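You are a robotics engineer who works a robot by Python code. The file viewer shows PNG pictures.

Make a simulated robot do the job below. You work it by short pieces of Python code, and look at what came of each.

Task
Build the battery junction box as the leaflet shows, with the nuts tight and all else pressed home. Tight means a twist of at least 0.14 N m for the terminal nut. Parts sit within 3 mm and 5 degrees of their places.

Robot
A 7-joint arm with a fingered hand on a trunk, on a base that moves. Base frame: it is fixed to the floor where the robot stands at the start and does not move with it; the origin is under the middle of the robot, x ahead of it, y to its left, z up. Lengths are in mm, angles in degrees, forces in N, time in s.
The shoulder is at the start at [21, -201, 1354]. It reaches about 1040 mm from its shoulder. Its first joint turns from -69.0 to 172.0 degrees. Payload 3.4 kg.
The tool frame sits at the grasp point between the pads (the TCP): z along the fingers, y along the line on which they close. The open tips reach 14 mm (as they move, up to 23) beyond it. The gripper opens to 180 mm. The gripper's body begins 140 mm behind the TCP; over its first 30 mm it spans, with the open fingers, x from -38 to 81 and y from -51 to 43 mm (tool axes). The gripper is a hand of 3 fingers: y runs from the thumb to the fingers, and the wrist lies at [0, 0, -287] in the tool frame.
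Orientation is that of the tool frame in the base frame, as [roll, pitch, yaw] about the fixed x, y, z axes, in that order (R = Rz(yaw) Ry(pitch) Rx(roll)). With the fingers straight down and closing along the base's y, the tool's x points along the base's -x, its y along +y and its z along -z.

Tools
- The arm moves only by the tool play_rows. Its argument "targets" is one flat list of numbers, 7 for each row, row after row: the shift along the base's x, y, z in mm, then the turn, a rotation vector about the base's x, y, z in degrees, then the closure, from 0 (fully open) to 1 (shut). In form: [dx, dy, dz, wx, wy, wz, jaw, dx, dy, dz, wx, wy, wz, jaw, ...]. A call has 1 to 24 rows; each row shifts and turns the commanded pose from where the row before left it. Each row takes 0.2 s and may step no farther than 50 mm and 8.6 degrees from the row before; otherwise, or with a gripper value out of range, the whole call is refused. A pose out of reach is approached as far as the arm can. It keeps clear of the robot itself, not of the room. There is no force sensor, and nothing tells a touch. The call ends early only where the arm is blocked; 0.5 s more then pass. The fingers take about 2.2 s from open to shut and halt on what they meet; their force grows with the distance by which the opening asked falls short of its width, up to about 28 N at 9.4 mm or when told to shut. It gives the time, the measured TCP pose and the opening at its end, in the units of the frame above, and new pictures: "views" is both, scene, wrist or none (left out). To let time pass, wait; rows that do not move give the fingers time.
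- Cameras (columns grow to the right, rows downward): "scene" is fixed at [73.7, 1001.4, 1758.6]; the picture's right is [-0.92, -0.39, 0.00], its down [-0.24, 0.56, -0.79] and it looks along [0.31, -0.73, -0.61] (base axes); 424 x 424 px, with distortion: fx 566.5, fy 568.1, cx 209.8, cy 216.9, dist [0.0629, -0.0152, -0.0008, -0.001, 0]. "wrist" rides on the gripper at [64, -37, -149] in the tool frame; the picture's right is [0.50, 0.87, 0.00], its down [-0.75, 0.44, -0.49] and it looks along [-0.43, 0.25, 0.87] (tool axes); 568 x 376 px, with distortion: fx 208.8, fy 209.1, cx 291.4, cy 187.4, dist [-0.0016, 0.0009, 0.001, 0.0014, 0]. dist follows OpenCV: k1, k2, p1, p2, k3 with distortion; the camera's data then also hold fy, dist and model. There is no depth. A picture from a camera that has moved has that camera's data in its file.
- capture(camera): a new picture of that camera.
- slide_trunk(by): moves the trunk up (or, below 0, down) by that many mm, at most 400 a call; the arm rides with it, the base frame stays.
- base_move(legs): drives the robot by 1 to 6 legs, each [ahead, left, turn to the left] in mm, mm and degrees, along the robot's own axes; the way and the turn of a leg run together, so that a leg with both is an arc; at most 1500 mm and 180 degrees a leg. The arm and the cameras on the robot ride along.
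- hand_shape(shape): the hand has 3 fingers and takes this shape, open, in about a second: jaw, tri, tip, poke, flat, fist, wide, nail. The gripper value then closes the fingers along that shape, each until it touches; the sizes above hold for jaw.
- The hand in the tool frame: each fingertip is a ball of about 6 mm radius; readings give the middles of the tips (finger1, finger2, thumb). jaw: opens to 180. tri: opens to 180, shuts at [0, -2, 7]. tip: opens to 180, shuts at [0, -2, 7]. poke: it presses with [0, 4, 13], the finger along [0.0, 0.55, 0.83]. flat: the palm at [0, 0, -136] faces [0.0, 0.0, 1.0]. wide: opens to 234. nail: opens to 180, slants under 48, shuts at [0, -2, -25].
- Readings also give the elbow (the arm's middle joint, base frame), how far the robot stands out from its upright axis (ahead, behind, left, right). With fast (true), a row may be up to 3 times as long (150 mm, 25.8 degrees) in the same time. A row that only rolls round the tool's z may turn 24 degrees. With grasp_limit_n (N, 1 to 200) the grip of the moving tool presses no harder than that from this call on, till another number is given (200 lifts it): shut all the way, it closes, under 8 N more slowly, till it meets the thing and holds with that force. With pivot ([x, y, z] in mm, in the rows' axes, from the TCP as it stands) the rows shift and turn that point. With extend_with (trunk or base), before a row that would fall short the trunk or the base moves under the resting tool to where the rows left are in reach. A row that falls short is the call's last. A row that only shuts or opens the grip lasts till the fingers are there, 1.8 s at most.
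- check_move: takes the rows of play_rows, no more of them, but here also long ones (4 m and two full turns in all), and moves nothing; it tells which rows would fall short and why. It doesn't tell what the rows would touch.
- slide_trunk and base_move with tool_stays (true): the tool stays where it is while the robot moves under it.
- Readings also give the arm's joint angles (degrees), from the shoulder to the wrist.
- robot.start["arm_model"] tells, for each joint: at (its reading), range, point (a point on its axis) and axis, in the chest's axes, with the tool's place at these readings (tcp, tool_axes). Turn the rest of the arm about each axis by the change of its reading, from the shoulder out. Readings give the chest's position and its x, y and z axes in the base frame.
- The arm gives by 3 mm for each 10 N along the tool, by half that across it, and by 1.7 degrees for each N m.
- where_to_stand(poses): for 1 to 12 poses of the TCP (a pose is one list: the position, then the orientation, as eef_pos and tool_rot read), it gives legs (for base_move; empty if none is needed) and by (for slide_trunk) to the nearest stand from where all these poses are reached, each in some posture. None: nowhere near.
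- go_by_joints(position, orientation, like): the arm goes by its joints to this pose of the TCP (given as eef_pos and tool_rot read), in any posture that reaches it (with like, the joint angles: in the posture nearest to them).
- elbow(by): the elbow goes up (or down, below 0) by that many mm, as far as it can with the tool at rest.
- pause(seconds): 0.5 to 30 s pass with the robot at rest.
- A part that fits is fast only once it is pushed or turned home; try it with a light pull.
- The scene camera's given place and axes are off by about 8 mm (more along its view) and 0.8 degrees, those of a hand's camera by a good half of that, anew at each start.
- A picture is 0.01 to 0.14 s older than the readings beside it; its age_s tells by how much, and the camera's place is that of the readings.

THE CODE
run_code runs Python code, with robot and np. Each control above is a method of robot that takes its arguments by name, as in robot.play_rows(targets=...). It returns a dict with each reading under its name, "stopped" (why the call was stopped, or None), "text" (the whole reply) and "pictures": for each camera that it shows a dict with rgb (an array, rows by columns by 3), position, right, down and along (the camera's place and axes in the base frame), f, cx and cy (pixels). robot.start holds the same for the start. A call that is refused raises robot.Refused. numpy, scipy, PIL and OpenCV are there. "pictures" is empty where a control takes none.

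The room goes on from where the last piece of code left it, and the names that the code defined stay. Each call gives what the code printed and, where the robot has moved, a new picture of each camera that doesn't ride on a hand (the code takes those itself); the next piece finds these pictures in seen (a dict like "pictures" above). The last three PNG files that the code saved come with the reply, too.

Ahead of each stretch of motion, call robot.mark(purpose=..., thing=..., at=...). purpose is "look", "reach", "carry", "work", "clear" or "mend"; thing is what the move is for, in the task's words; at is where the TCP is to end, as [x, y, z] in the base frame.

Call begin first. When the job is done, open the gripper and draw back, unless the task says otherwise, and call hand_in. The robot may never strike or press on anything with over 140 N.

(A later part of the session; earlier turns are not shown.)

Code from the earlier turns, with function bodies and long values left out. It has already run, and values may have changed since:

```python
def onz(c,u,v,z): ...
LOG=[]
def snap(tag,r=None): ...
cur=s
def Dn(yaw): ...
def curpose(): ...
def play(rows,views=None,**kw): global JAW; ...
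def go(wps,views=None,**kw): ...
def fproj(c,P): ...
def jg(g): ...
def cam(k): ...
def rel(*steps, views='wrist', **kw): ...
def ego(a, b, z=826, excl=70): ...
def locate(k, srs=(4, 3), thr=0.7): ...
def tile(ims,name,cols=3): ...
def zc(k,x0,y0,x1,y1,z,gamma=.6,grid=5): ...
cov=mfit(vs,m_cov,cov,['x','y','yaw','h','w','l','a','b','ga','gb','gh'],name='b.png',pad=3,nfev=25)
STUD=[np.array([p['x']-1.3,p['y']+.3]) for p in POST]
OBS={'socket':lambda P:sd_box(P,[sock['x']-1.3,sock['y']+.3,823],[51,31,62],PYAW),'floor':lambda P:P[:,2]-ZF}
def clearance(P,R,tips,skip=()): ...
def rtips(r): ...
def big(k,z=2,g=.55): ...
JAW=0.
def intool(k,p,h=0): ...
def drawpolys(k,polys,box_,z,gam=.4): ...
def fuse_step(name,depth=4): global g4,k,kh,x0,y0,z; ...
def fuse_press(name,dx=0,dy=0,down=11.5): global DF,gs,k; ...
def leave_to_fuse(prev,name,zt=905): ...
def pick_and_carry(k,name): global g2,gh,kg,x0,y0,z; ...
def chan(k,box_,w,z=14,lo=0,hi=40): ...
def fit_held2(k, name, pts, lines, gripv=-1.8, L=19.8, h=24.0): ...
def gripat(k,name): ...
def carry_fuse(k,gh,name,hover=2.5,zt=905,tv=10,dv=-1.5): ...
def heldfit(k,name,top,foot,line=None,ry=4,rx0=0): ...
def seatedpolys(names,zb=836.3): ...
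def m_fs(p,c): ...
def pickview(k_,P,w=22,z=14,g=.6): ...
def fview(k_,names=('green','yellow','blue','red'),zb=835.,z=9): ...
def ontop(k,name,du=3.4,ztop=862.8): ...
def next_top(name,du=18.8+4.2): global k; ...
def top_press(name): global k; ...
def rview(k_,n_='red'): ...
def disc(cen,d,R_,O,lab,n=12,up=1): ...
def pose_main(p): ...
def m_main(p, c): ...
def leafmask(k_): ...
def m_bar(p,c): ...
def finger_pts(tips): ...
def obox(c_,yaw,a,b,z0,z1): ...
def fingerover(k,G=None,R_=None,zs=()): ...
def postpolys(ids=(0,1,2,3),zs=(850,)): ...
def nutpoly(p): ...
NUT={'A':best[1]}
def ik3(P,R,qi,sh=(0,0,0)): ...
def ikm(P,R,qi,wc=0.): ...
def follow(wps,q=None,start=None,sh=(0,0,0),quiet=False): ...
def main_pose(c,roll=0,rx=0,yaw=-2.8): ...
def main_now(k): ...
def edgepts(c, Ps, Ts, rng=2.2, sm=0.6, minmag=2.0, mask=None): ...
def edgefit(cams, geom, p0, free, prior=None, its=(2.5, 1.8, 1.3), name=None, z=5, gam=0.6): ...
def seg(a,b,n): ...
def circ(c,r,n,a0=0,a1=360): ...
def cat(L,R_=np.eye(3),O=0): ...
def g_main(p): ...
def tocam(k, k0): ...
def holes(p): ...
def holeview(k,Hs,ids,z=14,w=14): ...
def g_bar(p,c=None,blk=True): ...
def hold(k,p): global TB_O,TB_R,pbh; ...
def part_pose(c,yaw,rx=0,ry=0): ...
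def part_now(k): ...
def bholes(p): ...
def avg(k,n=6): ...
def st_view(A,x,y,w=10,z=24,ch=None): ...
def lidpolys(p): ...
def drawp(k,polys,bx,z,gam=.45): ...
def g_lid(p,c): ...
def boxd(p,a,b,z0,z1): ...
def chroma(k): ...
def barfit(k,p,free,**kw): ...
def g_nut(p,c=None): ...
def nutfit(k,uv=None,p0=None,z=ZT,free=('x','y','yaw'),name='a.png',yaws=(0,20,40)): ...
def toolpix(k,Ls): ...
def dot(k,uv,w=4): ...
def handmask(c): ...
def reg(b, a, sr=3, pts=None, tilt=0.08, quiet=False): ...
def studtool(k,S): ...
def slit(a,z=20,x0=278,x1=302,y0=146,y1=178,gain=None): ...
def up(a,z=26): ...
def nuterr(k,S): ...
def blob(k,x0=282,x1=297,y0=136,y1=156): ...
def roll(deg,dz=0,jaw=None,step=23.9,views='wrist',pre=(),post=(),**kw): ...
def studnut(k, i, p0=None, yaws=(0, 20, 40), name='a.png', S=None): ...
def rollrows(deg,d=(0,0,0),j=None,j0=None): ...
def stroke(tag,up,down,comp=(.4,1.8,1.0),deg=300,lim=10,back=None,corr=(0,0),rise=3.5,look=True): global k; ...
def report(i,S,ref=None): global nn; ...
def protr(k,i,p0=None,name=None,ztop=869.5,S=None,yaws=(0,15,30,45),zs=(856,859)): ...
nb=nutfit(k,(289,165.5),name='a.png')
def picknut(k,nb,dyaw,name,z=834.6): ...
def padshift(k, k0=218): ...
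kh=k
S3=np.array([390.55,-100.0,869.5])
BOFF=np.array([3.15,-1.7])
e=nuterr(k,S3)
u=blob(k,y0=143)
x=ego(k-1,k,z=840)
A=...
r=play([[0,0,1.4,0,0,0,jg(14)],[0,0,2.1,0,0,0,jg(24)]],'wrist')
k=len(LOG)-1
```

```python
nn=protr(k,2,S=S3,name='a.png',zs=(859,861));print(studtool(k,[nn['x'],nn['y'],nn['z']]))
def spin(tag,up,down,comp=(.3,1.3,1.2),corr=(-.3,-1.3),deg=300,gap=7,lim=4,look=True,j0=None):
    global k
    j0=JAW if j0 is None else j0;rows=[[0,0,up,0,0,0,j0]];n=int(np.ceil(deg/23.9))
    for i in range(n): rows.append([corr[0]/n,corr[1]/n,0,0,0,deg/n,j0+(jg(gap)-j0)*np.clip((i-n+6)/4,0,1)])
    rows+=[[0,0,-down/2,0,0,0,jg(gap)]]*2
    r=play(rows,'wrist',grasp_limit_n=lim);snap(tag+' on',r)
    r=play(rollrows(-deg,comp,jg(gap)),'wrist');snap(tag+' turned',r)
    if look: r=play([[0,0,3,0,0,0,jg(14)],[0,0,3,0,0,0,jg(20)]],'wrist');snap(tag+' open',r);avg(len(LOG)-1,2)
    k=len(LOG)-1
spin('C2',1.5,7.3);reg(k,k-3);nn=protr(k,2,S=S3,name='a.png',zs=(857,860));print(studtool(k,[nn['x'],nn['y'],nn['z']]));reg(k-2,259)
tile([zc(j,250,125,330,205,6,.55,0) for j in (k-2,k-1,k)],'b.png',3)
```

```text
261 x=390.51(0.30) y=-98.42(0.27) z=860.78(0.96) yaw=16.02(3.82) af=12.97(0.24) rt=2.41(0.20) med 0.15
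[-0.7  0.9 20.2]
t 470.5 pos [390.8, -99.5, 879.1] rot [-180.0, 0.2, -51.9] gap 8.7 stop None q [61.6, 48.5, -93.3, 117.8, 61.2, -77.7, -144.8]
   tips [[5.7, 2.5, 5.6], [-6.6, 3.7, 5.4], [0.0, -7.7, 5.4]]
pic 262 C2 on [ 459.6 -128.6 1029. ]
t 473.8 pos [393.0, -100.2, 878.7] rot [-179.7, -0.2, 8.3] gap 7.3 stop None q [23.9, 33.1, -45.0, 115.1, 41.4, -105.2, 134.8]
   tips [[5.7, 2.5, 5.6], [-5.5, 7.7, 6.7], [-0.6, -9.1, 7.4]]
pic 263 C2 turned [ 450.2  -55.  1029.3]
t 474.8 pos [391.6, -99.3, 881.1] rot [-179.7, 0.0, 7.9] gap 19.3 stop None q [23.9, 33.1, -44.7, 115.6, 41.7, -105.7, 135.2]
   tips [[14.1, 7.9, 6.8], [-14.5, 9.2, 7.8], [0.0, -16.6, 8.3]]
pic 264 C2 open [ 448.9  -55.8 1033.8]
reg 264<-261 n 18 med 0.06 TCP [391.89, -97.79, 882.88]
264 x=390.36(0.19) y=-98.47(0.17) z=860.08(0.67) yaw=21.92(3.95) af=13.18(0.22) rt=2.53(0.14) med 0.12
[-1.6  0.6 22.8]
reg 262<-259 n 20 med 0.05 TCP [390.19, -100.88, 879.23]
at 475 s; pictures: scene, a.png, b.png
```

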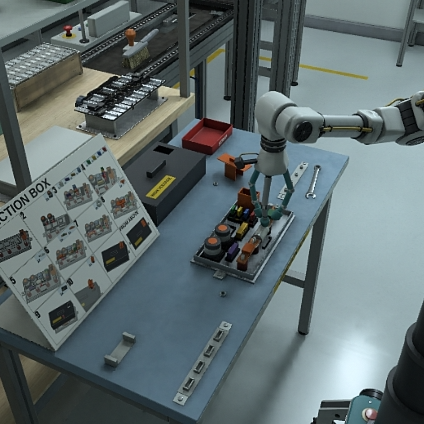

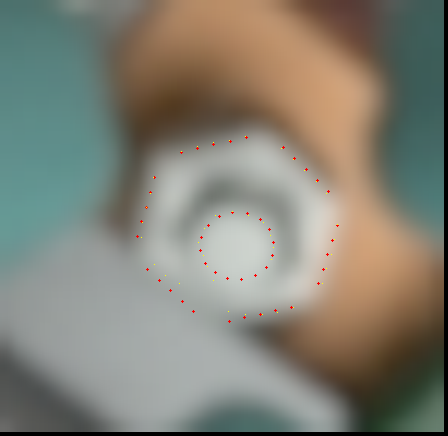

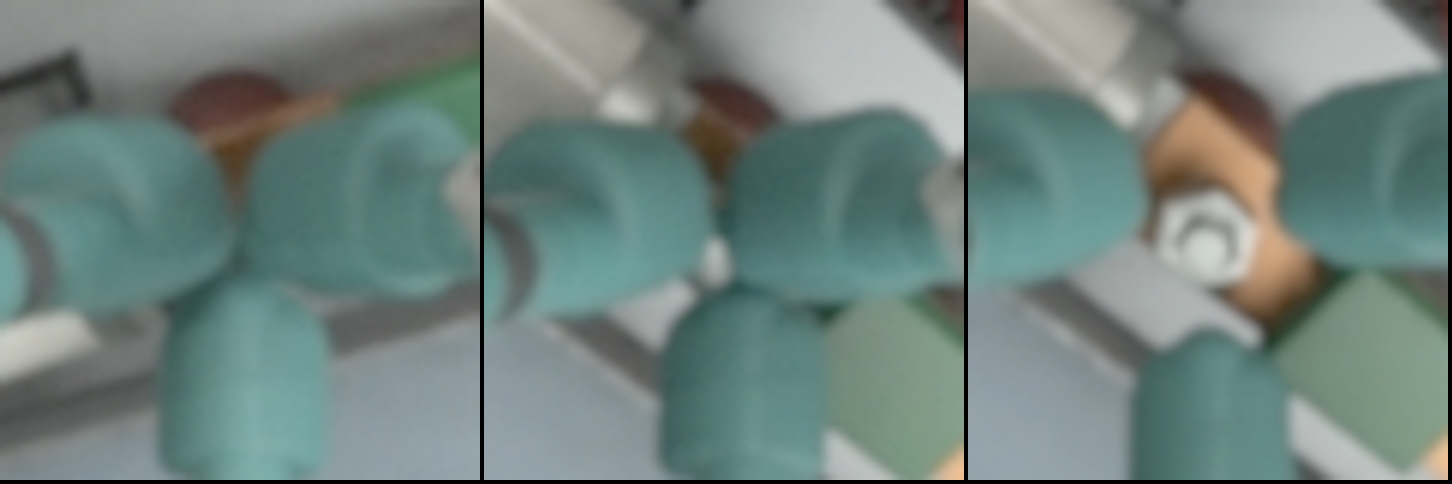

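```python
def spin(tag,up,down,comp=(0,1.0,1.0),corr=(0,-1.0),deg=300,gap=10.5,lim=4,look=True,rise=7):
    global k
    j0=JAW;rows=[];n=int(np.ceil(deg/23.9))
    for i in range(n): rows.append([corr[0]/n,corr[1]/n,up/n,0,0,deg/n,j0+(jg(gap)-j0)*np.clip((i-n+6)/4,0,1)])
    rows+=[[0,0,-down/2,0,0,0,jg(gap)]]*2
    r=play(rows,'wrist',grasp_limit_n=lim);snap(tag+' on',r)
    r=play(rollrows(-deg,comp,jg(gap-2),jg(gap)),'wrist');snap(tag+' turned',r)
    r=play([[0,0,rise/2,0,0,0,jg(14)],[0,0,rise/2,0,0,0,jg(19)]],'wrist');snap(tag+' open',r);avg(len(LOG)-1,2)
    k=len(LOG)-1
def rep(i,S,zs):
    global nn
    reg(k,k-3);nn=protr(k,i,S=S,name='a.png',zs=zs);print('  in tool',studtool(k,[nn['x'],nn['y'],nn['z']]))
spin('C3',0,8.8,corr=(-.6,-1.6));rep(2,S3,(857,859))
spin('C4',0,9.2,rise=8);rep(2,S3,(856,858))
tile([zc(j,250,125,330,205,6,.55,0) for j in range(k-5,k+1)],'b.png',3)
```

```text
t 478.2 pos [391.4, -100.3, 875.8] rot [-179.9, 0.2, -51.9] gap 11.9 stop None q [60.1, 48.3, -91.8, 117.3, 60.7, -78.3, -145.5]
   tips [[10.2, 5.0, 7.1], [-10.8, 6.5, 7.4], [0.7, -11.9, 7.0]]
pic 265 C3 on [ 459.7 -127.6 1026.8]
t 481.3 pos [391.5, -99.5, 877.0] rot [-179.7, 0.1, 8.4] gap 9.7 stop None q [22.8, 32.0, -43.6, 114.9, 40.3, -105.9, 133.5]
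   tips [[5.3, 2.9, 5.2], [-8.3, 4.8, 5.9], [0.0, -6.6, 5.9]]
pic 266 C3 turned [ 448.1  -55.6 1027.3]
t 482.2 pos [391.0, -98.4, 881.5] rot [-179.6, 0.1, 8.1] gap 20.2 stop None q [22.9, 32.0, -43.3, 115.6, 40.6, -106.7, 134.0]
   tips [[13.8, 8.0, 7.1], [-14.0, 7.5, 7.2], [0.3, -15.8, 6.8]]
pic 267 C3 open [ 447.   -54.1 1030.8]
reg 267<-264 n 18 med 0.05 TCP [390.42, -97.49, 881.99]
267 x=390.49(0.23) y=-98.46(0.20) z=859.38(0.72) yaw=26.72(2.80) af=13.20(0.17) rt=2.50(0.14) med 0.08
  in tool [ 0.   1.1 22.6]
t 485.8 pos [392.0, -100.4, 875.7] rot [-180.0, 0.2, -52.0] gap 11.8 stop None q [59.8, 48.3, -91.6, 117.1, 60.5, -78.4, -145.6]
   tips [[9.1, 5.7, 7.2], [-11.0, 6.0, 7.3], [0.9, -12.5, 7.3]]
pic 268 C4 on [ 460.2 -128.1 1026.7]
t 489.1 pos [391.8, -98.0, 876.9] rot [-179.5, 0.0, 8.2] gap 10.3 stop None q [22.6, 31.8, -43.4, 114.6, 40.1, -105.9, 133.5]
   tips [[5.9, 3.2, 5.8], [-8.0, 4.9, 6.1], [-0.5, -7.9, 6.3]]
pic 269 C4 turned [ 451.   -54.1 1026.1]
t 489.9 pos [391.4, -98.1, 882.1] rot [-179.6, 0.0, 7.9] gap 19.2 stop None q [23.7, 32.9, -44.5, 115.7, 41.5, -106.0, 135.2]
   tips [[13.7, 8.8, 7.0], [-13.8, 8.1, 6.6], [-0.3, -15.6, 6.4]]
pic 270 C4 open [ 448.8  -53.5 1032. ]
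reg 270<-267 n 18 med 0.05 TCP [391.56, -97.04, 882.56]
270 x=389.98(0.17) y=-98.84(0.20) z=857.31(0.68) yaw=16.52(2.89) af=13.32(0.18) rt=2.88(0.17) med 0.11
  in tool [-1.8  1.7 25.2]
at 490 s; pictures: scene, a.png, b.png
```

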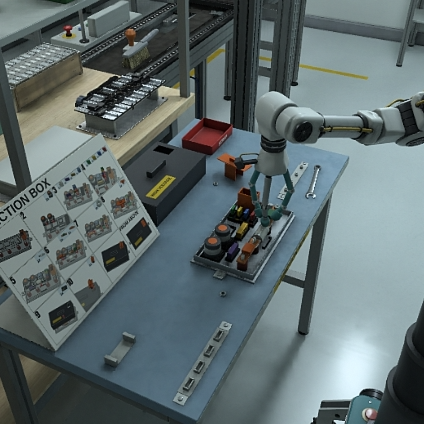

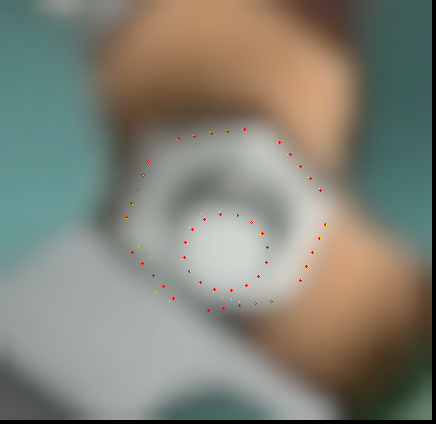

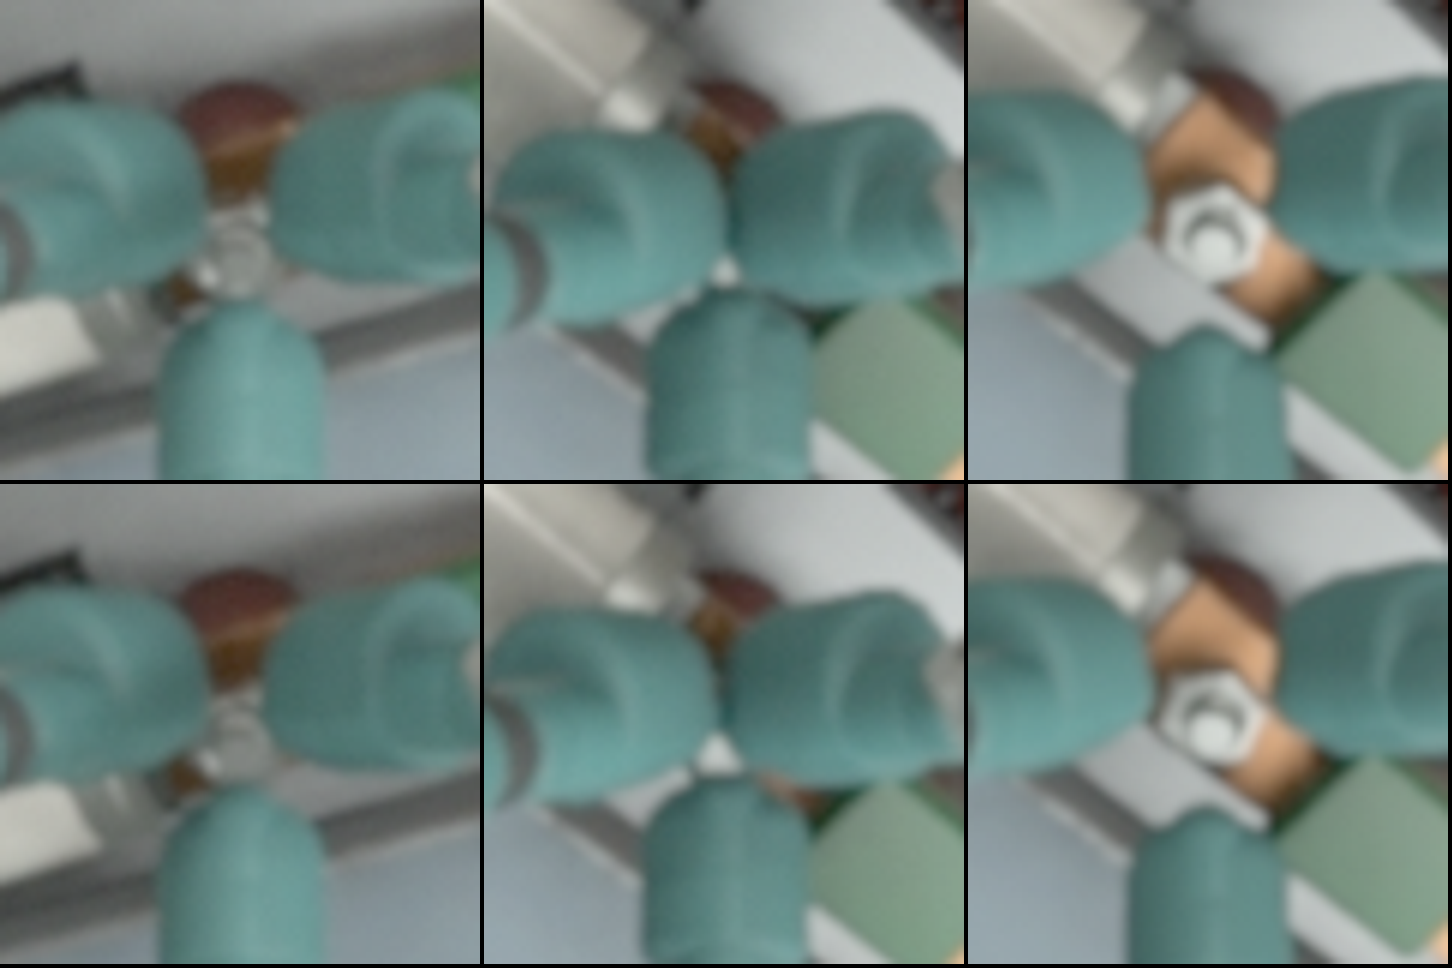

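```python
spin('C5',0,11.0,rise=10,corr=(-.6,-1.6));rep(2,S3,(855,857))
spin('C6',0,12.0,rise=11);rep(2,S3,(855,857))
tile([zc(j,250,125,330,205,6,.55,0) for j in range(k-5,k+1)],'b.png',3)
tile([zc(j,276,150,302,176,14,.9,0) for j in (261,264,267,270,k-3,k,224,228,231,234,237)],'c.png',6)
```

```text
t 493.4 pos [391.7, -100.2, 874.3] rot [-179.9, 0.2, -51.9] gap 11.1 stop None q [59.9, 48.3, -92.1, 117.1, 60.3, -78.0, -145.5]
   tips [[8.6, 3.9, 5.9], [-11.4, 5.9, 6.4], [0.0, -11.5, 7.8]]
pic 271 C5 on [ 459.5 -129.  1023.4]
t 496.7 pos [392.4, -98.9, 875.4] rot [-179.6, 0.0, 8.1] gap 10.3 stop None q [22.3, 31.5, -43.0, 114.5, 39.6, -106.0, 133.2]
   tips [[6.3, 2.3, 4.8], [-7.9, 3.9, 5.8], [-0.2, -7.9, 6.5]]
pic 272 C5 turned [ 450.1  -55.4 1025.8]
t 497.8 pos [392.6, -98.5, 881.0] rot [-179.7, 0.1, 7.9] gap 19.0 stop None q [24.0, 33.0, -44.8, 115.5, 41.7, -105.8, 135.4]
   tips [[12.7, 7.0, 6.9], [-14.0, 7.5, 7.4], [-1.2, -16.2, 6.8]]
pic 273 C5 open [ 450.2  -53.3 1031.9]
reg 273<-270 n 18 med 0.04 TCP [391.95, -97.07, 882.6]
273 x=390.05(0.16) y=-99.05(0.17) z=855.95(0.59) yaw=9.97(3.09) af=13.30(0.19) rt=2.99(0.15) med 0.09
  in tool [-2.1  1.9 26.6]
t 501.3 pos [393.4, -98.9, 873.7] rot [-179.9, 0.0, -51.7] gap 12.4 stop None q [60.1, 48.0, -92.3, 116.9, 60.3, -78.0, -145.4]
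   tips [[8.6, 4.8, 6.4], [-10.5, 5.7, 7.3], [-0.4, -11.9, 7.1]]
pic 274 C6 on [ 461.  -127.1 1024. ]
t 504.6 pos [391.2, -97.8, 874.4] rot [-179.5, -0.2, 8.0] gap 8.2 stop None q [22.7, 32.0, -43.9, 114.6, 40.0, -105.4, 133.9]
   tips [[8.6, 6.4, 8.5], [-13.6, 3.0, 8.2], [0.0, -8.9, 7.4]]
pic 275 C6 turned [ 449.8  -53.1 1022.7]
t 505.6 pos [391.7, -99.5, 882.5] rot [-179.6, 0.2, 7.8] gap 20.1 stop None q [24.1, 33.2, -44.9, 115.6, 41.9, -105.7, 135.6]
   tips [[13.9, 7.2, 6.6], [-14.4, 8.3, 7.2], [0.7, -16.4, 6.7]]
pic 276 C6 open [ 449.3  -54.1 1032.5]
reg 276<-273 n 18 med 0.03 TCP [391.35, -96.95, 883.32]
276 x=390.04(0.17) y=-99.02(0.16) z=855.43(0.60) yaw=46.77(3.09) af=13.09(0.18) rt=3.02(0.15) med 0.08
  in tool [-1.5  2.1 27.9]
at 506 s; pictures: scene, a.png, b.png
```

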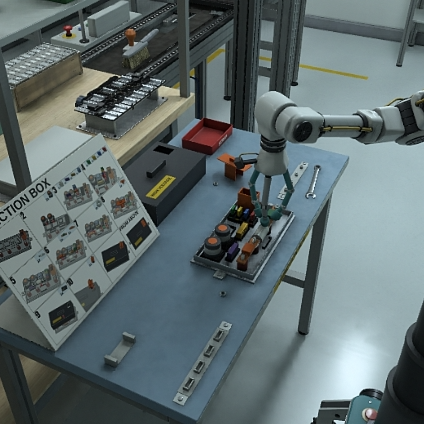

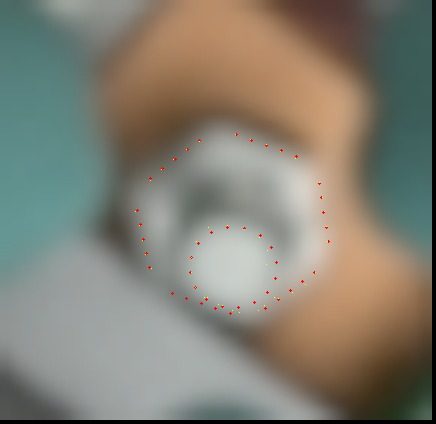

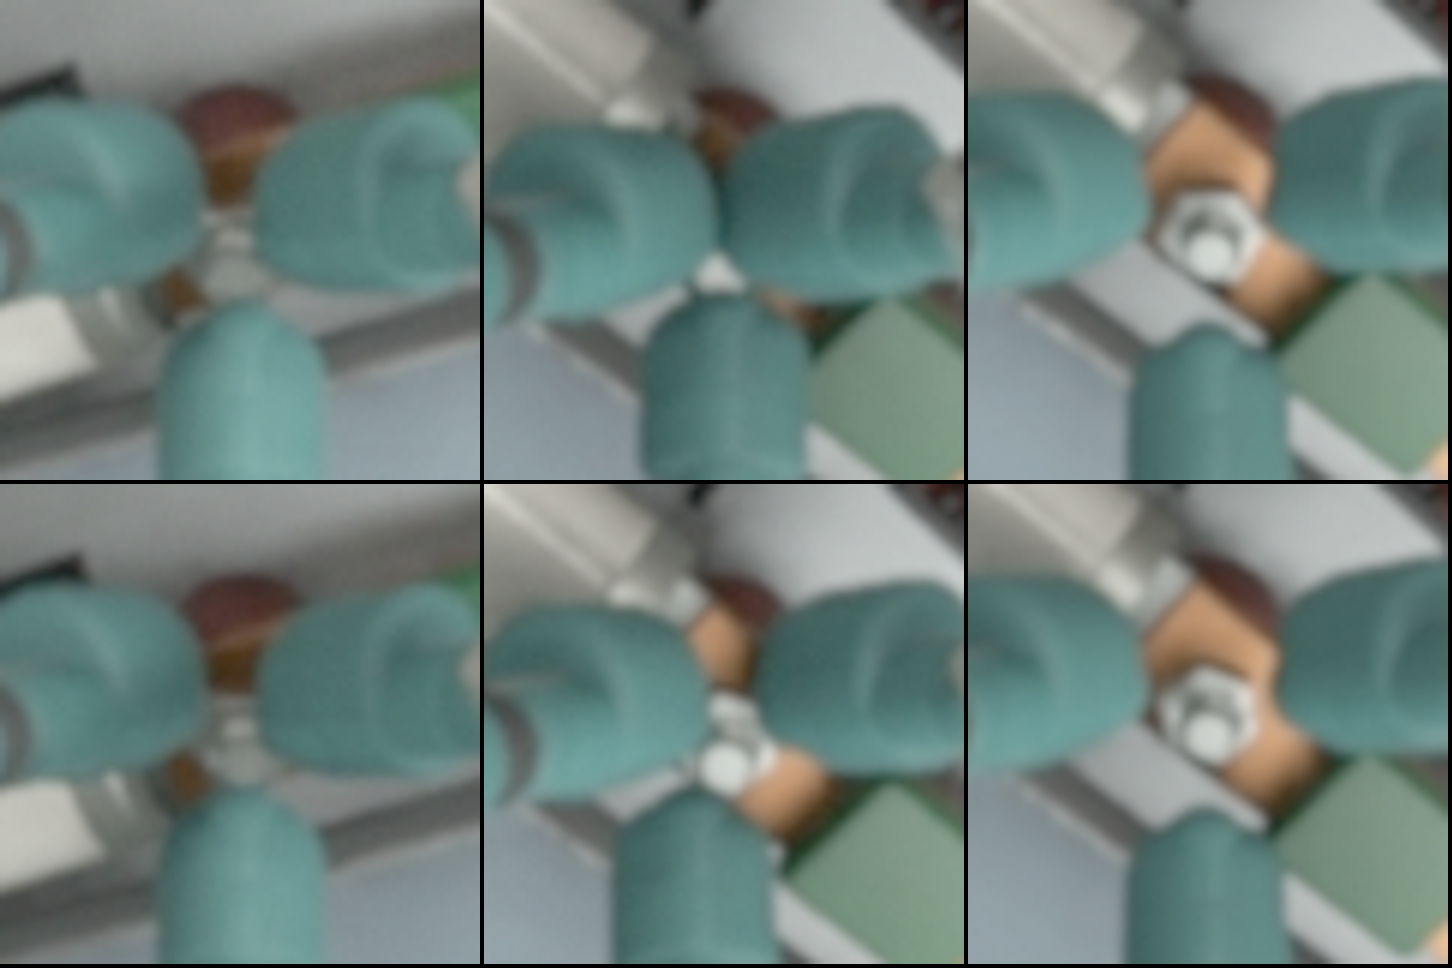

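View /tmp/c.png

```text
The path /tmp/c.png does not exist. Please provide a valid path.
```

```python
tile([zc(j,276,150,302,176,12,.9,0) for j in (261,264,267,270,273,276,224,228,231,234,237)],'c.png',6)
```

```text
at 506 s; pictures: c.png
```

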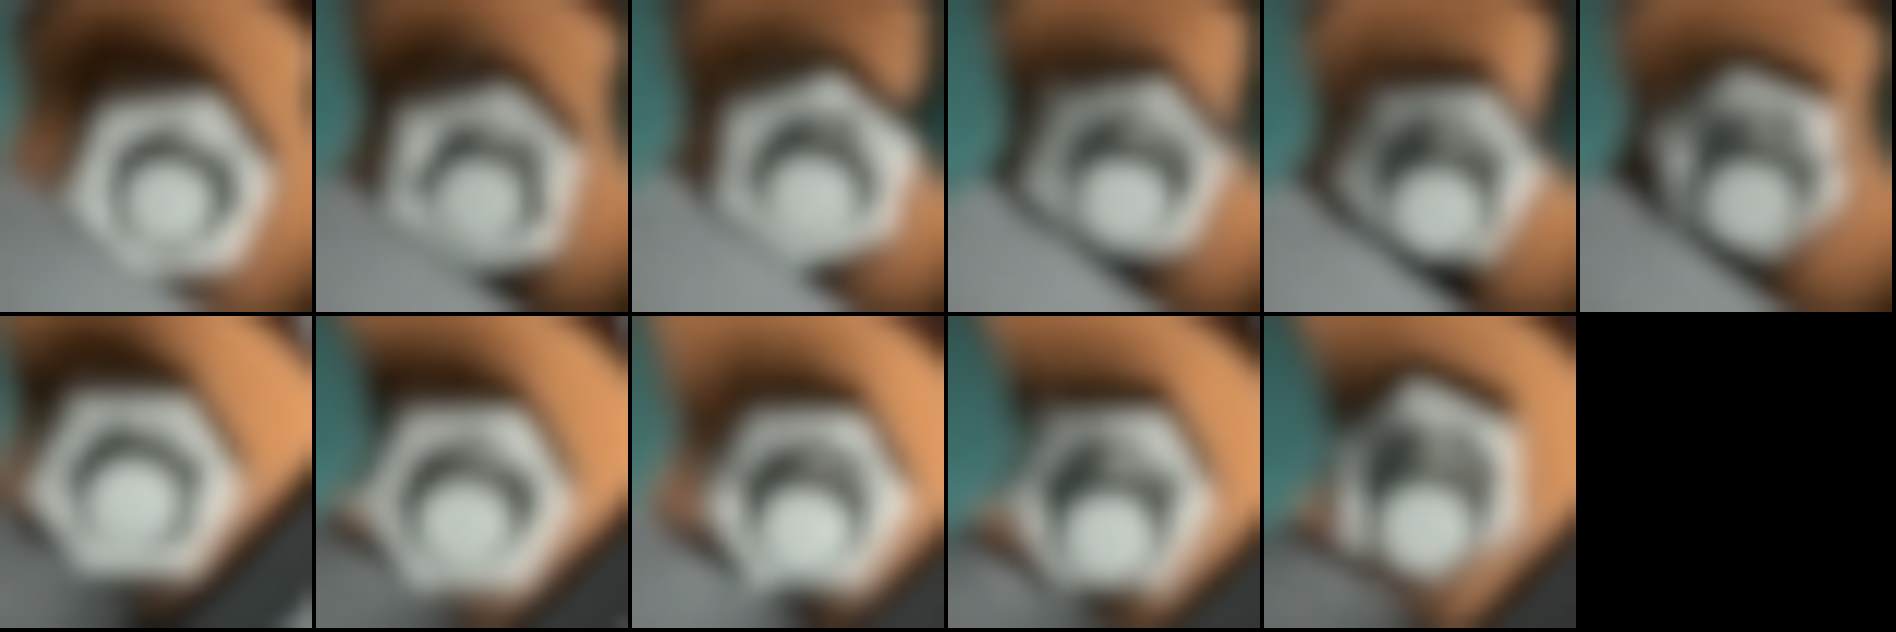

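```python
OBS['cover']=boxd(dict(cov,rx=0,ry=0),39,104,0,51)
def goy(wps,views='wrist',rot=18,**kw):
    # vertical hand: waypoints (pos,yaw change,jaw,step)
    p,R=curpose();j=JAW;rows=[]
    for P,dy,j2,stp in wps:
        P=np.array(P,float);j2=j if j2 is None else j2;n=int(max(1,np.ceil(np.linalg.norm(P-p)/stp),np.ceil(abs(dy)/rot)))
        rows+=[[*((P-p)/n),0,0,dy/n,j+(j2-j)*(i+1)/n] for i in range(n)];p,j=P,j2
    return play(rows,views,**kw)
print(clearance(np.array([598.8,-251.8,834]),Dn(196),rtips(16),skip=('floor',)))
robot.mark(purpose='reach',thing='terminal nut',at=[598.8,-251.8,835.])
r=goy([([400,-104,908],18,jg(20),45),([525,-195,914],100,None,35),([590,-245,888],55,None,35),([598.8,-251.8,848],15,None,30)]);snap('near nut D',r);k=len(LOG)-1;avg(k,3);big(k).save('c.png')
nb=nutfit(k,p0=NUT['D'],name='a.png',yaws=(16,));print(intool(k,nb))
```

```text
[('lid', np.float64(11.29919333970431)), ('cover', np.float64(11.768986669950383)), ('socket', np.float64(65.17903682017243))]
Traceback (most recent call last):
  File "code361", line 11, in <module>
    r=goy([([400,-104,908],18,jg(20),45),([525,-195,914],100,None,35),([590,-245,888],55,None,35),([598.8,-251.8,848],15,None,30)]);snap('near nut D',r);k=len(LOG)-1;avg(k,3);big(k).save('c.png')
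  File "code361", line 8, in goy
    return play(rows,views,**kw)
  File "code8", line 24, in play
    r=robot.play_rows(**a);JAW=part[-1][6];st(r)
Refused: row 1 steps farther than a row can; nothing moved
at 506 s; pictures: scene
```

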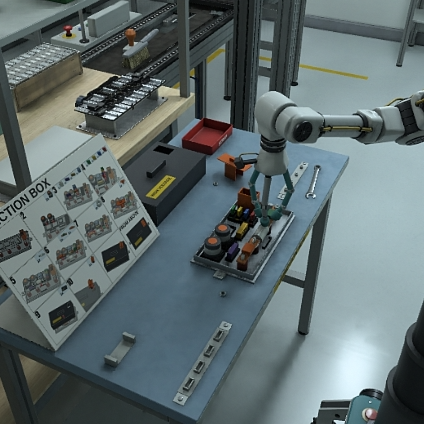

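```python
r=goy([([398,-102,910],12,jg(20),45),([525,-195,916],104,None,30),([590,-245,888],57,None,25),([598.8,-251.8,848],15,None,20)],fast=True);snap('near nut D',r);k=len(LOG)-1;avg(k,3);big(k).save('c.png')
nb=nutfit(k,p0=NUT['D'],name='a.png',yaws=(16,));print(intool(k,nb))
```

```text
t 508.9 pos [596.9, -252.1, 848.5] rot [-179.9, -0.1, -164.1] gap 20.9 stop None q [58.7, 34.5, -72.9, 63.6, 67.2, -77.6, -77.7]
   tips [[13.9, 7.2, 6.6], [-14.4, 8.3, 7.2], [0.2, -16.8, 6.3]]
pic 277 near nut D [ 545.7 -304.4  998.4]
x=599.07(0.11) y=-253.58(0.11) yaw=16.77(3.10) med 0.08
x=599.06(0.11) y=-253.60(0.11) yaw=17.25(3.10) med 0.08
[-1.7 -2.3 29.2]
at 509 s; pictures: scene, c.png, a.png
```

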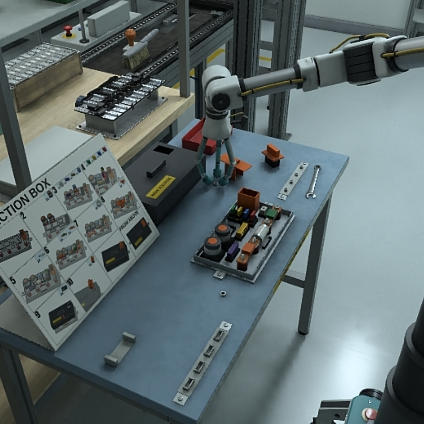

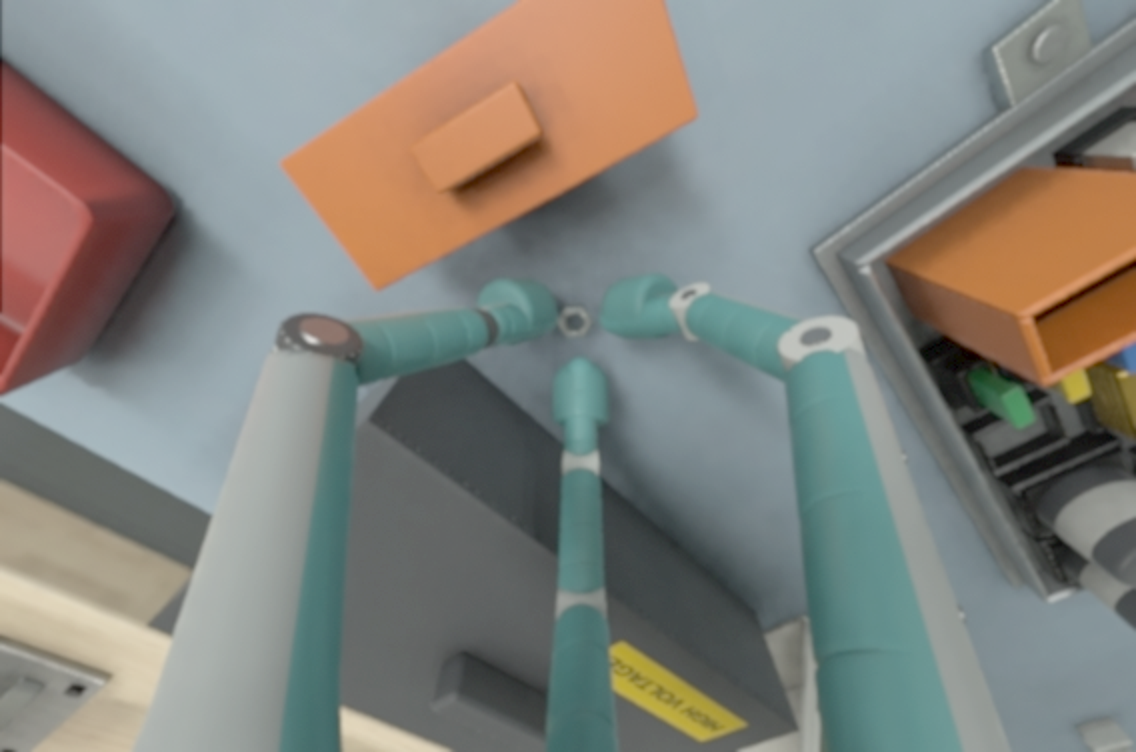

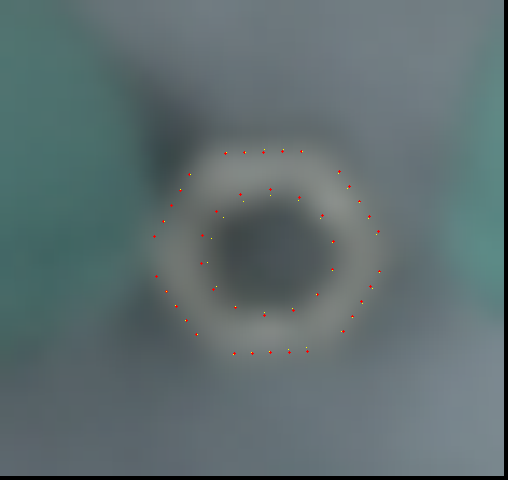

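```python
picknut(k,nb,1,'nut D',z=834.6);tr=np.linalg.norm(np.array(cur['fingertips'])[:,:2],axis=1).mean()
if tr<8.2:
    robot.mark(purpose='carry',thing='terminal nut',at=[float(STUD[1][0]),float(STUD[1][1]),881.])
    r=rel((0,0,-1.5,0,None,1),(0,0,0,0,None,1),(0,0,8,0,None,1),(0,0,8,0,None,1),(-4,8,20,4,None,1),grasp_limit_n=7);snap('nut D lifted',r)
k=len(LOG)-1;A=avg(k,4)
tile([zc(k,230,90,350,210,5,.5,0),zc(robot.capture(camera='scene')['pictures']['scene'],190,150,240,200,12,.6,0),slit(A)],'b.png',3)
```

```text
[ 596.8 -251.8  848.7] [ 2.1 -1.1 -0. ] 1
t 510.0 pos [600.3, -252.3, 834.5] rot [-179.9, -0.1, -163.1] gap 20.9 stop None q [58.4, 32.7, -73.2, 60.0, 67.2, -76.1, -80.3]
   tips [[13.9, 7.2, 6.6], [-14.4, 8.3, 7.2], [0.2, -16.8, 6.3]]
pic 278 at nut D [ 550.1 -306.4  985.1]
x=598.69(0.11) y=-253.86(0.10) yaw=17.91(2.99) med 0.11
x=598.69(0.11) y=-253.86(0.10) yaw=17.78(2.99) med 0.14
[ 1.8 -0.4 15.9]
t 511.5 pos [601.2, -252.3, 837.2] rot [-179.8, 0.0, -162.9] gap 8.9 stop None q [58.5, 32.8, -73.2, 60.2, 67.2, -76.1, -80.3]
   tips [[5.4, 3.6, 4.5], [-4.5, 3.1, 6.0], [-0.4, -6.5, 6.4]]
pic 279 nut D closed [ 549.6 -306.5  986. ]
tip r [6.5 5.5 6.5]
t 512.9 pos [597.4, -244.5, 870.2] rot [-179.7, 0.0, -159.1] gap 8.2 stop None q [59.5, 35.8, -72.4, 67.5, 67.3, -79.7, -80.5]
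   tips [[6.6, 3.2, 6.2], [-4.5, 3.1, 6.0], [-0.4, -6.5, 6.4]]
pic 280 nut D lifted [ 550.1 -301.6 1019.7]
at 513 s; pictures: scene, a.png, b.png
```

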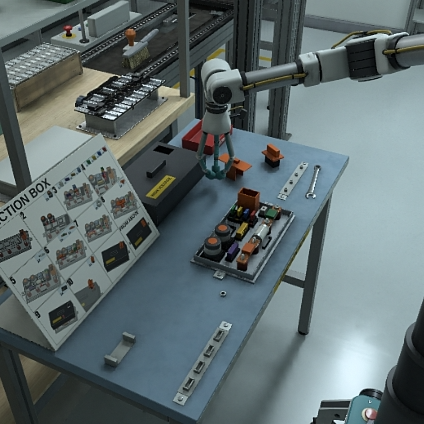

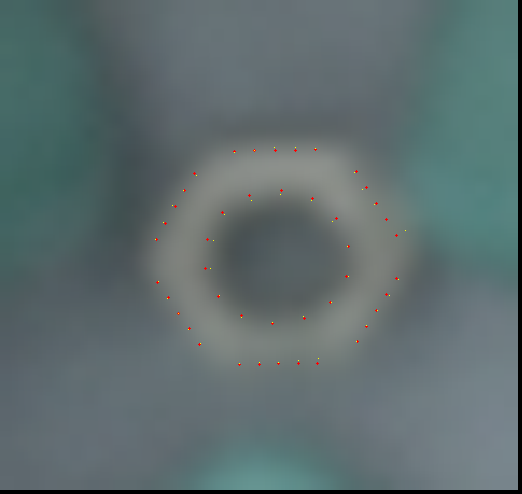

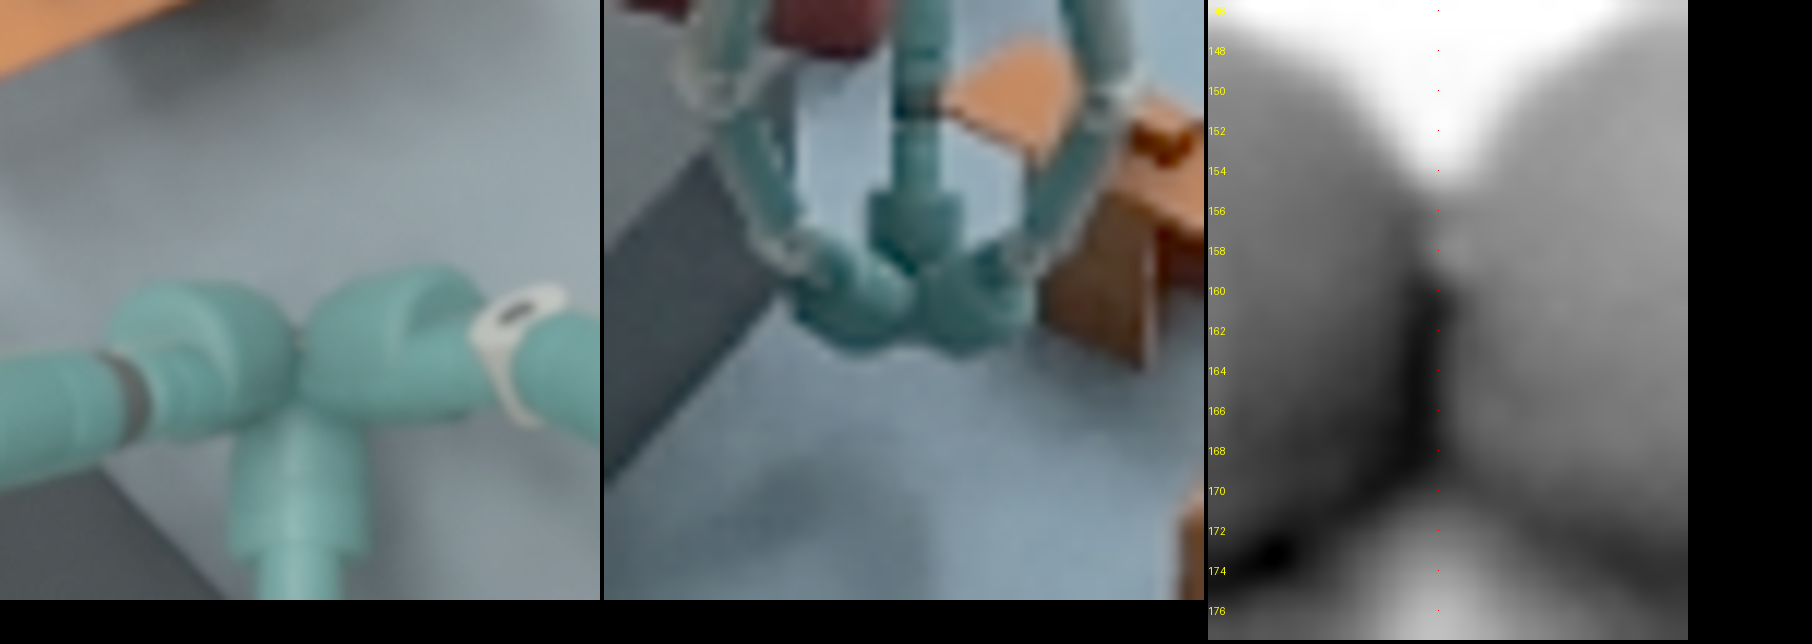

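```python
NOFF=np.array([.5,-.8,17.8]);Rg=Dn(308);G=np.r_[STUD[1],916]-Rg@np.r_[NOFF[:2],0];P,R=curpose()
wps=[([578,-222,910],Dn(210),None,45),([450,-70,921],Dn(275),None,45),(G,Rg,None,30)];follow([('w',w[0],w[1]) for w in wps])
r=go(wps,views='wrist');snap('over stud2',r);k=len(LOG)-1;A=avg(k,4);locate(k);reg(k,256);kh=k
tile([zc(k,255,105,325,185,9,.6,5),drawpolys(k,postpolys([1])[1:],(255,105,325,185),9,.6),slit(A)],'b.png',3);print(fproj(cam(k),np.array([np.r_[STUD[1],869.5]])));u=blob(k,y0=138);print(u,onz(cam(k),*u,855.5)[:2]-BOFF)
```

```text
w            [ 61.  40. -72.  78.  69. -83. -84.] err 0.0
  w            [  60.   42.  -82.  110.   65.  -86. -117.] err 0.0
  w            [  61.   39.  -88.  118.   62.  -86. -138.] err 0.0
t 516.2 pos [391.9, -15.3, 916.9] rot [179.9, 0.1, -51.8] gap 8.1 stop None q [61.9, 38.5, -88.6, 118.1, 62.8, -86.3, -137.6]
   tips [[6.6, 3.2, 6.2], [-4.5, 3.1, 6.0], [0.0, -7.0, 5.0]]
pic 281 over stud2 [ 460.9  -44.9 1066.1]
locate 281 [-0.09, -0.35, -0.56, 0.0, -0.23, 0.01] pk1:1.1 slot1:0.2 pc0:0.0 pc1:0.3 pc5:0.6 pc8:0.5 pc9:0.2 orB2:0.2
reg 281<-256 n 10 med 0.12 TCP [392.52, -17.33, 917.59]
[[288.3 148.4]]
[288.8 139.9] [394.9 -16.4]
at 516 s; pictures: scene, b.png
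```

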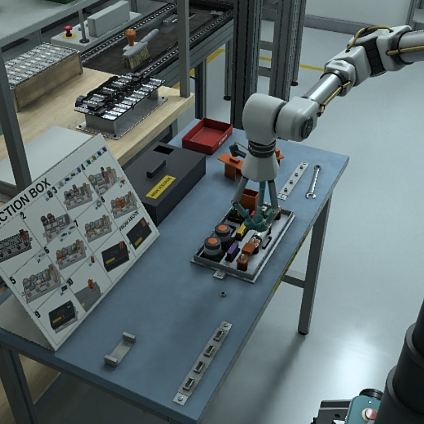

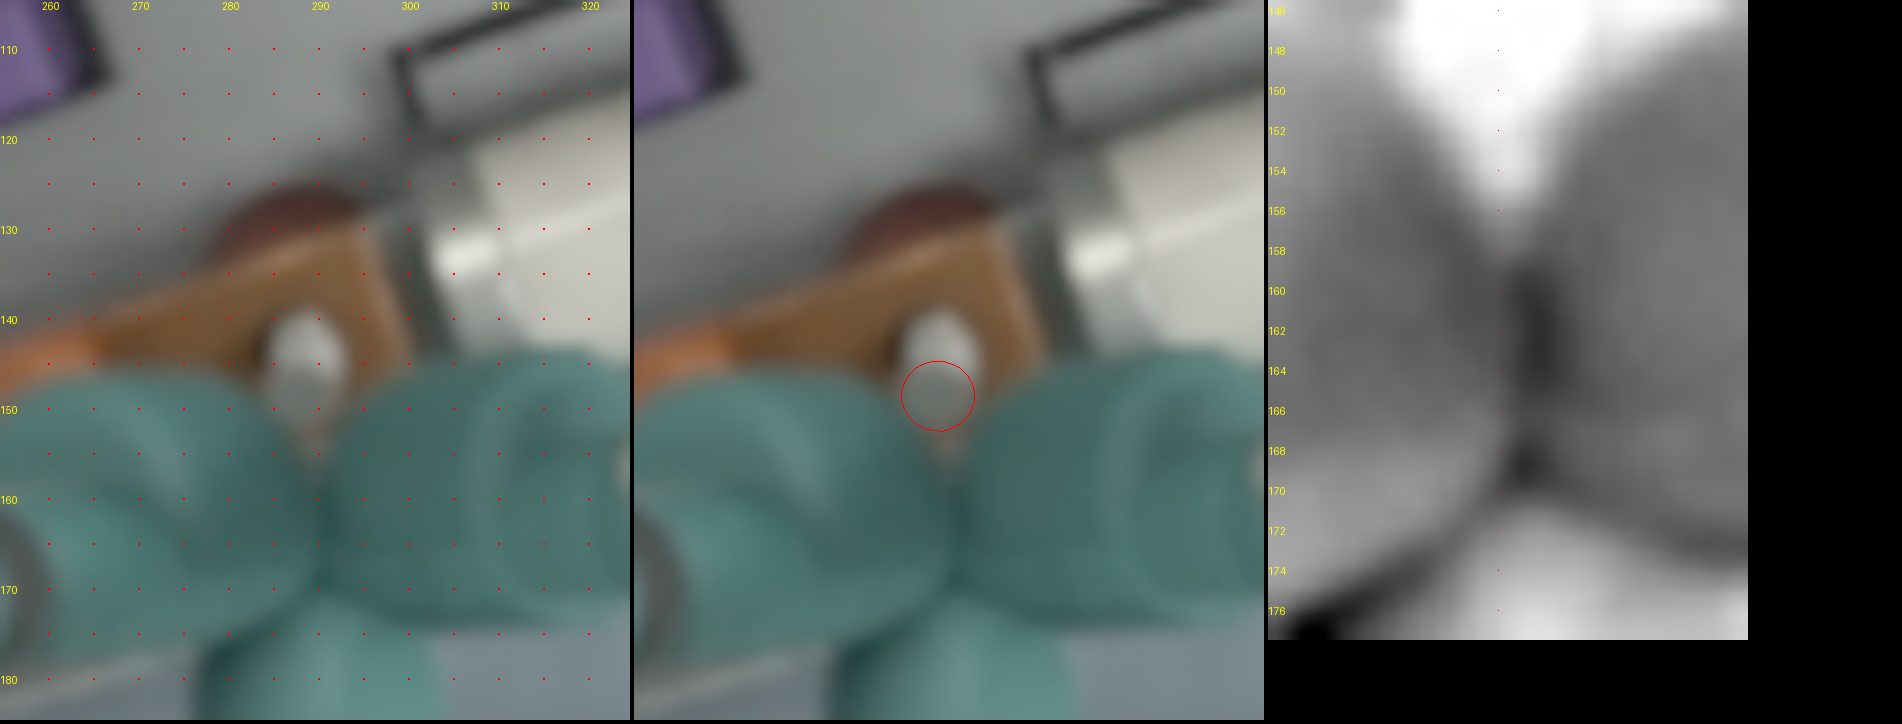

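```python
NOFF=np.array([.5,-.7,17.8]);S2=np.array([394.75,-16.3,869.5])
def seatnut(S,name,y0=143):
    global k
    kh=k;e=nuterr(k,S);print(e)
    r=rel((e[0],e[1],e[2]+2+8,0,None,1),(0,0,-8,0,None,1));snap(name+' low',r);k=len(LOG)-1;A=avg(k,4);reg(k,kh);e=nuterr(k,S);u=blob(k,y0=y0);e2=onz(cam(k),*u,855.5)[:2]-BOFF-S[:2];print(e,u,e2)
    c_=e[:2]+np.clip(e2,-1,1)*.4;assert np.linalg.norm(c_)<1.8
    r=rel((c_[0],c_[1],-2,0,None,1),(0,0,e[2]-5.0+2,0,None,2));snap(name+' on stud',r);k=len(LOG)-1;A=avg(k,3);reg(k,k-1);e=nuterr(k,S);print(e)
    if e[2]>4.0:
        r=rel((0,0,e[2]-8.6,0,None,2));snap(name+' deeper',r);k=len(LOG)-1;A=avg(k,3);reg(k,k-1);print(nuterr(k,S))
    tile([zc(k,255,105,325,185,8,.6,0),slit(A)],'b.png',2)
seatnut(S2,'nut D')
```

```text
[  1.4   0.9 -30.3]
t 517.2 pos [393.0, -15.1, 887.9] rot [179.9, 0.3, -51.9] gap 8.1 stop None q [59.8, 37.6, -90.0, 115.1, 60.4, -83.8, -138.5]
   tips [[6.6, 3.2, 6.2], [-4.5, 3.1, 6.0], [0.0, -7.0, 5.0]]
pic 282 nut D low [ 462.6  -43.3 1036.4]
reg 282<-281 n 16 med 0.11 TCP [394.0, -16.26, 888.08]
[-0.1 -0.1 -0.8] [287.7 149.4] [1.9 1.5]
t 518.2 pos [393.1, -15.6, 882.4] rot [179.9, 0.2, -51.9] gap 8.2 stop None q [59.4, 37.4, -90.2, 114.5, 59.9, -83.5, -138.7]
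   tips [[6.1, 5.0, 6.1], [-4.5, 3.1, 6.0], [0.0, -7.0, 5.0]]
pic 283 nut D on stud [ 463.1  -43.3 1031.5]
reg 283<-282 n 18 med 0.05 TCP [394.15, -16.28, 883.22]
[-0.3 -0.2  4.1]
t 519.1 pos [393.2, -16.8, 879.5] rot [-180.0, 0.2, -51.8] gap 9.4 stop None q [59.2, 37.4, -90.3, 114.2, 59.7, -83.1, -138.9]
   tips [[5.0, 4.4, 4.1], [-4.5, 3.1, 6.0], [0.2, -6.1, 4.8]]
pic 284 nut D deeper [ 463.1  -43.3 1029.4]
reg 284<-283 n 18 med 0.05 TCP [394.04, -17.02, 880.3]
[-0.2  0.6  7. ]
at 519 s; pictures: scene, b.png
```

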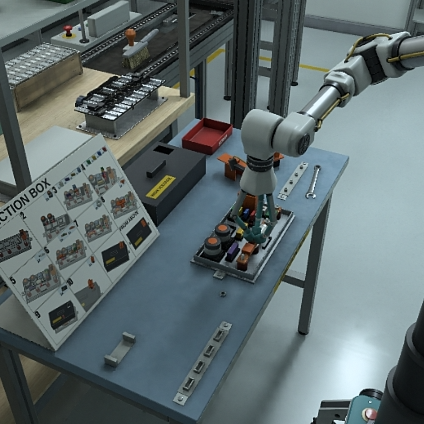

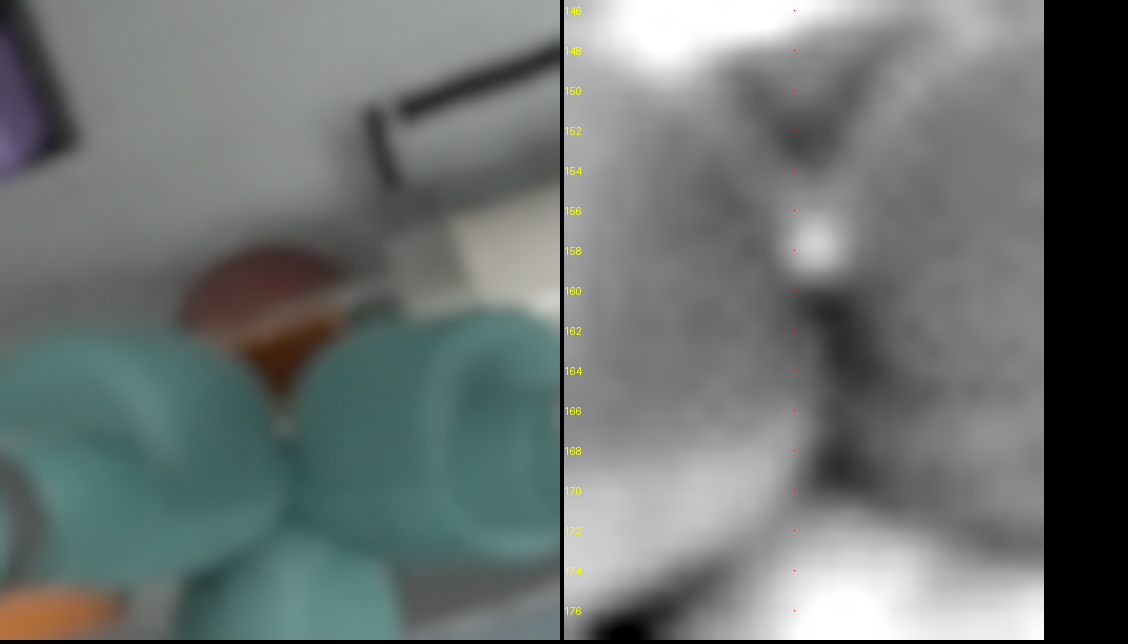

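```python
robot.mark(purpose='work',thing='terminal nut',at=[394.7,-16.3,877.])
r=play(rollrows(-300,(0,1.0,0),1.0),'wrist');snap('D1 turned',r)
r=play([[0,0,2.5,0,0,0,jg(14)],[0,0,3.5,0,0,0,jg(20)]],'wrist');snap('D1 open',r);k=len(LOG)-1;avg(k,3);reg(k,276,sr=4)
nn=protr(k,1,S=S2,name='a.png',zs=(859,861));print(studtool(k,[nn['x'],nn['y'],nn['z']]))
tile([zc(j,250,125,330,205,9,.55,0) for j in (k-1,k)],'b.png',2)
```

```text
t 522.3 pos [395.0, -15.7, 879.1] rot [179.5, 0.2, 8.0] gap 7.9 stop None q [29.9, 25.1, -54.0, 111.3, 39.8, -106.9, 143.0]
   tips [[5.6, 4.1, 6.5], [-5.8, 3.3, 5.4], [0.2, -6.1, 4.8]]
pic 285 D1 turned [ 452.2   30.2 1028.9]
t 523.2 pos [395.7, -12.8, 883.3] rot [179.7, 0.3, 8.0] gap 19.9 stop None q [30.0, 25.0, -53.7, 111.8, 40.2, -107.4, 143.3]
   tips [[13.8, 8.4, 7.3], [-14.2, 8.1, 7.5], [0.3, -17.3, 8.3]]
pic 286 D1 open [ 453.2   34.  1031.1]
reg 286<-276 n 8 med 0.22 TCP [395.81, -11.8, 882.63]
286 x=395.00(0.16) y=-14.28(0.19) z=859.44(0.72) yaw=7.76(3.82) af=13.02(0.30) rt=2.72(0.17) med 0.09
[-1.   2.2 23.2]
at 523 s; pictures: scene, a.png, b.png
```

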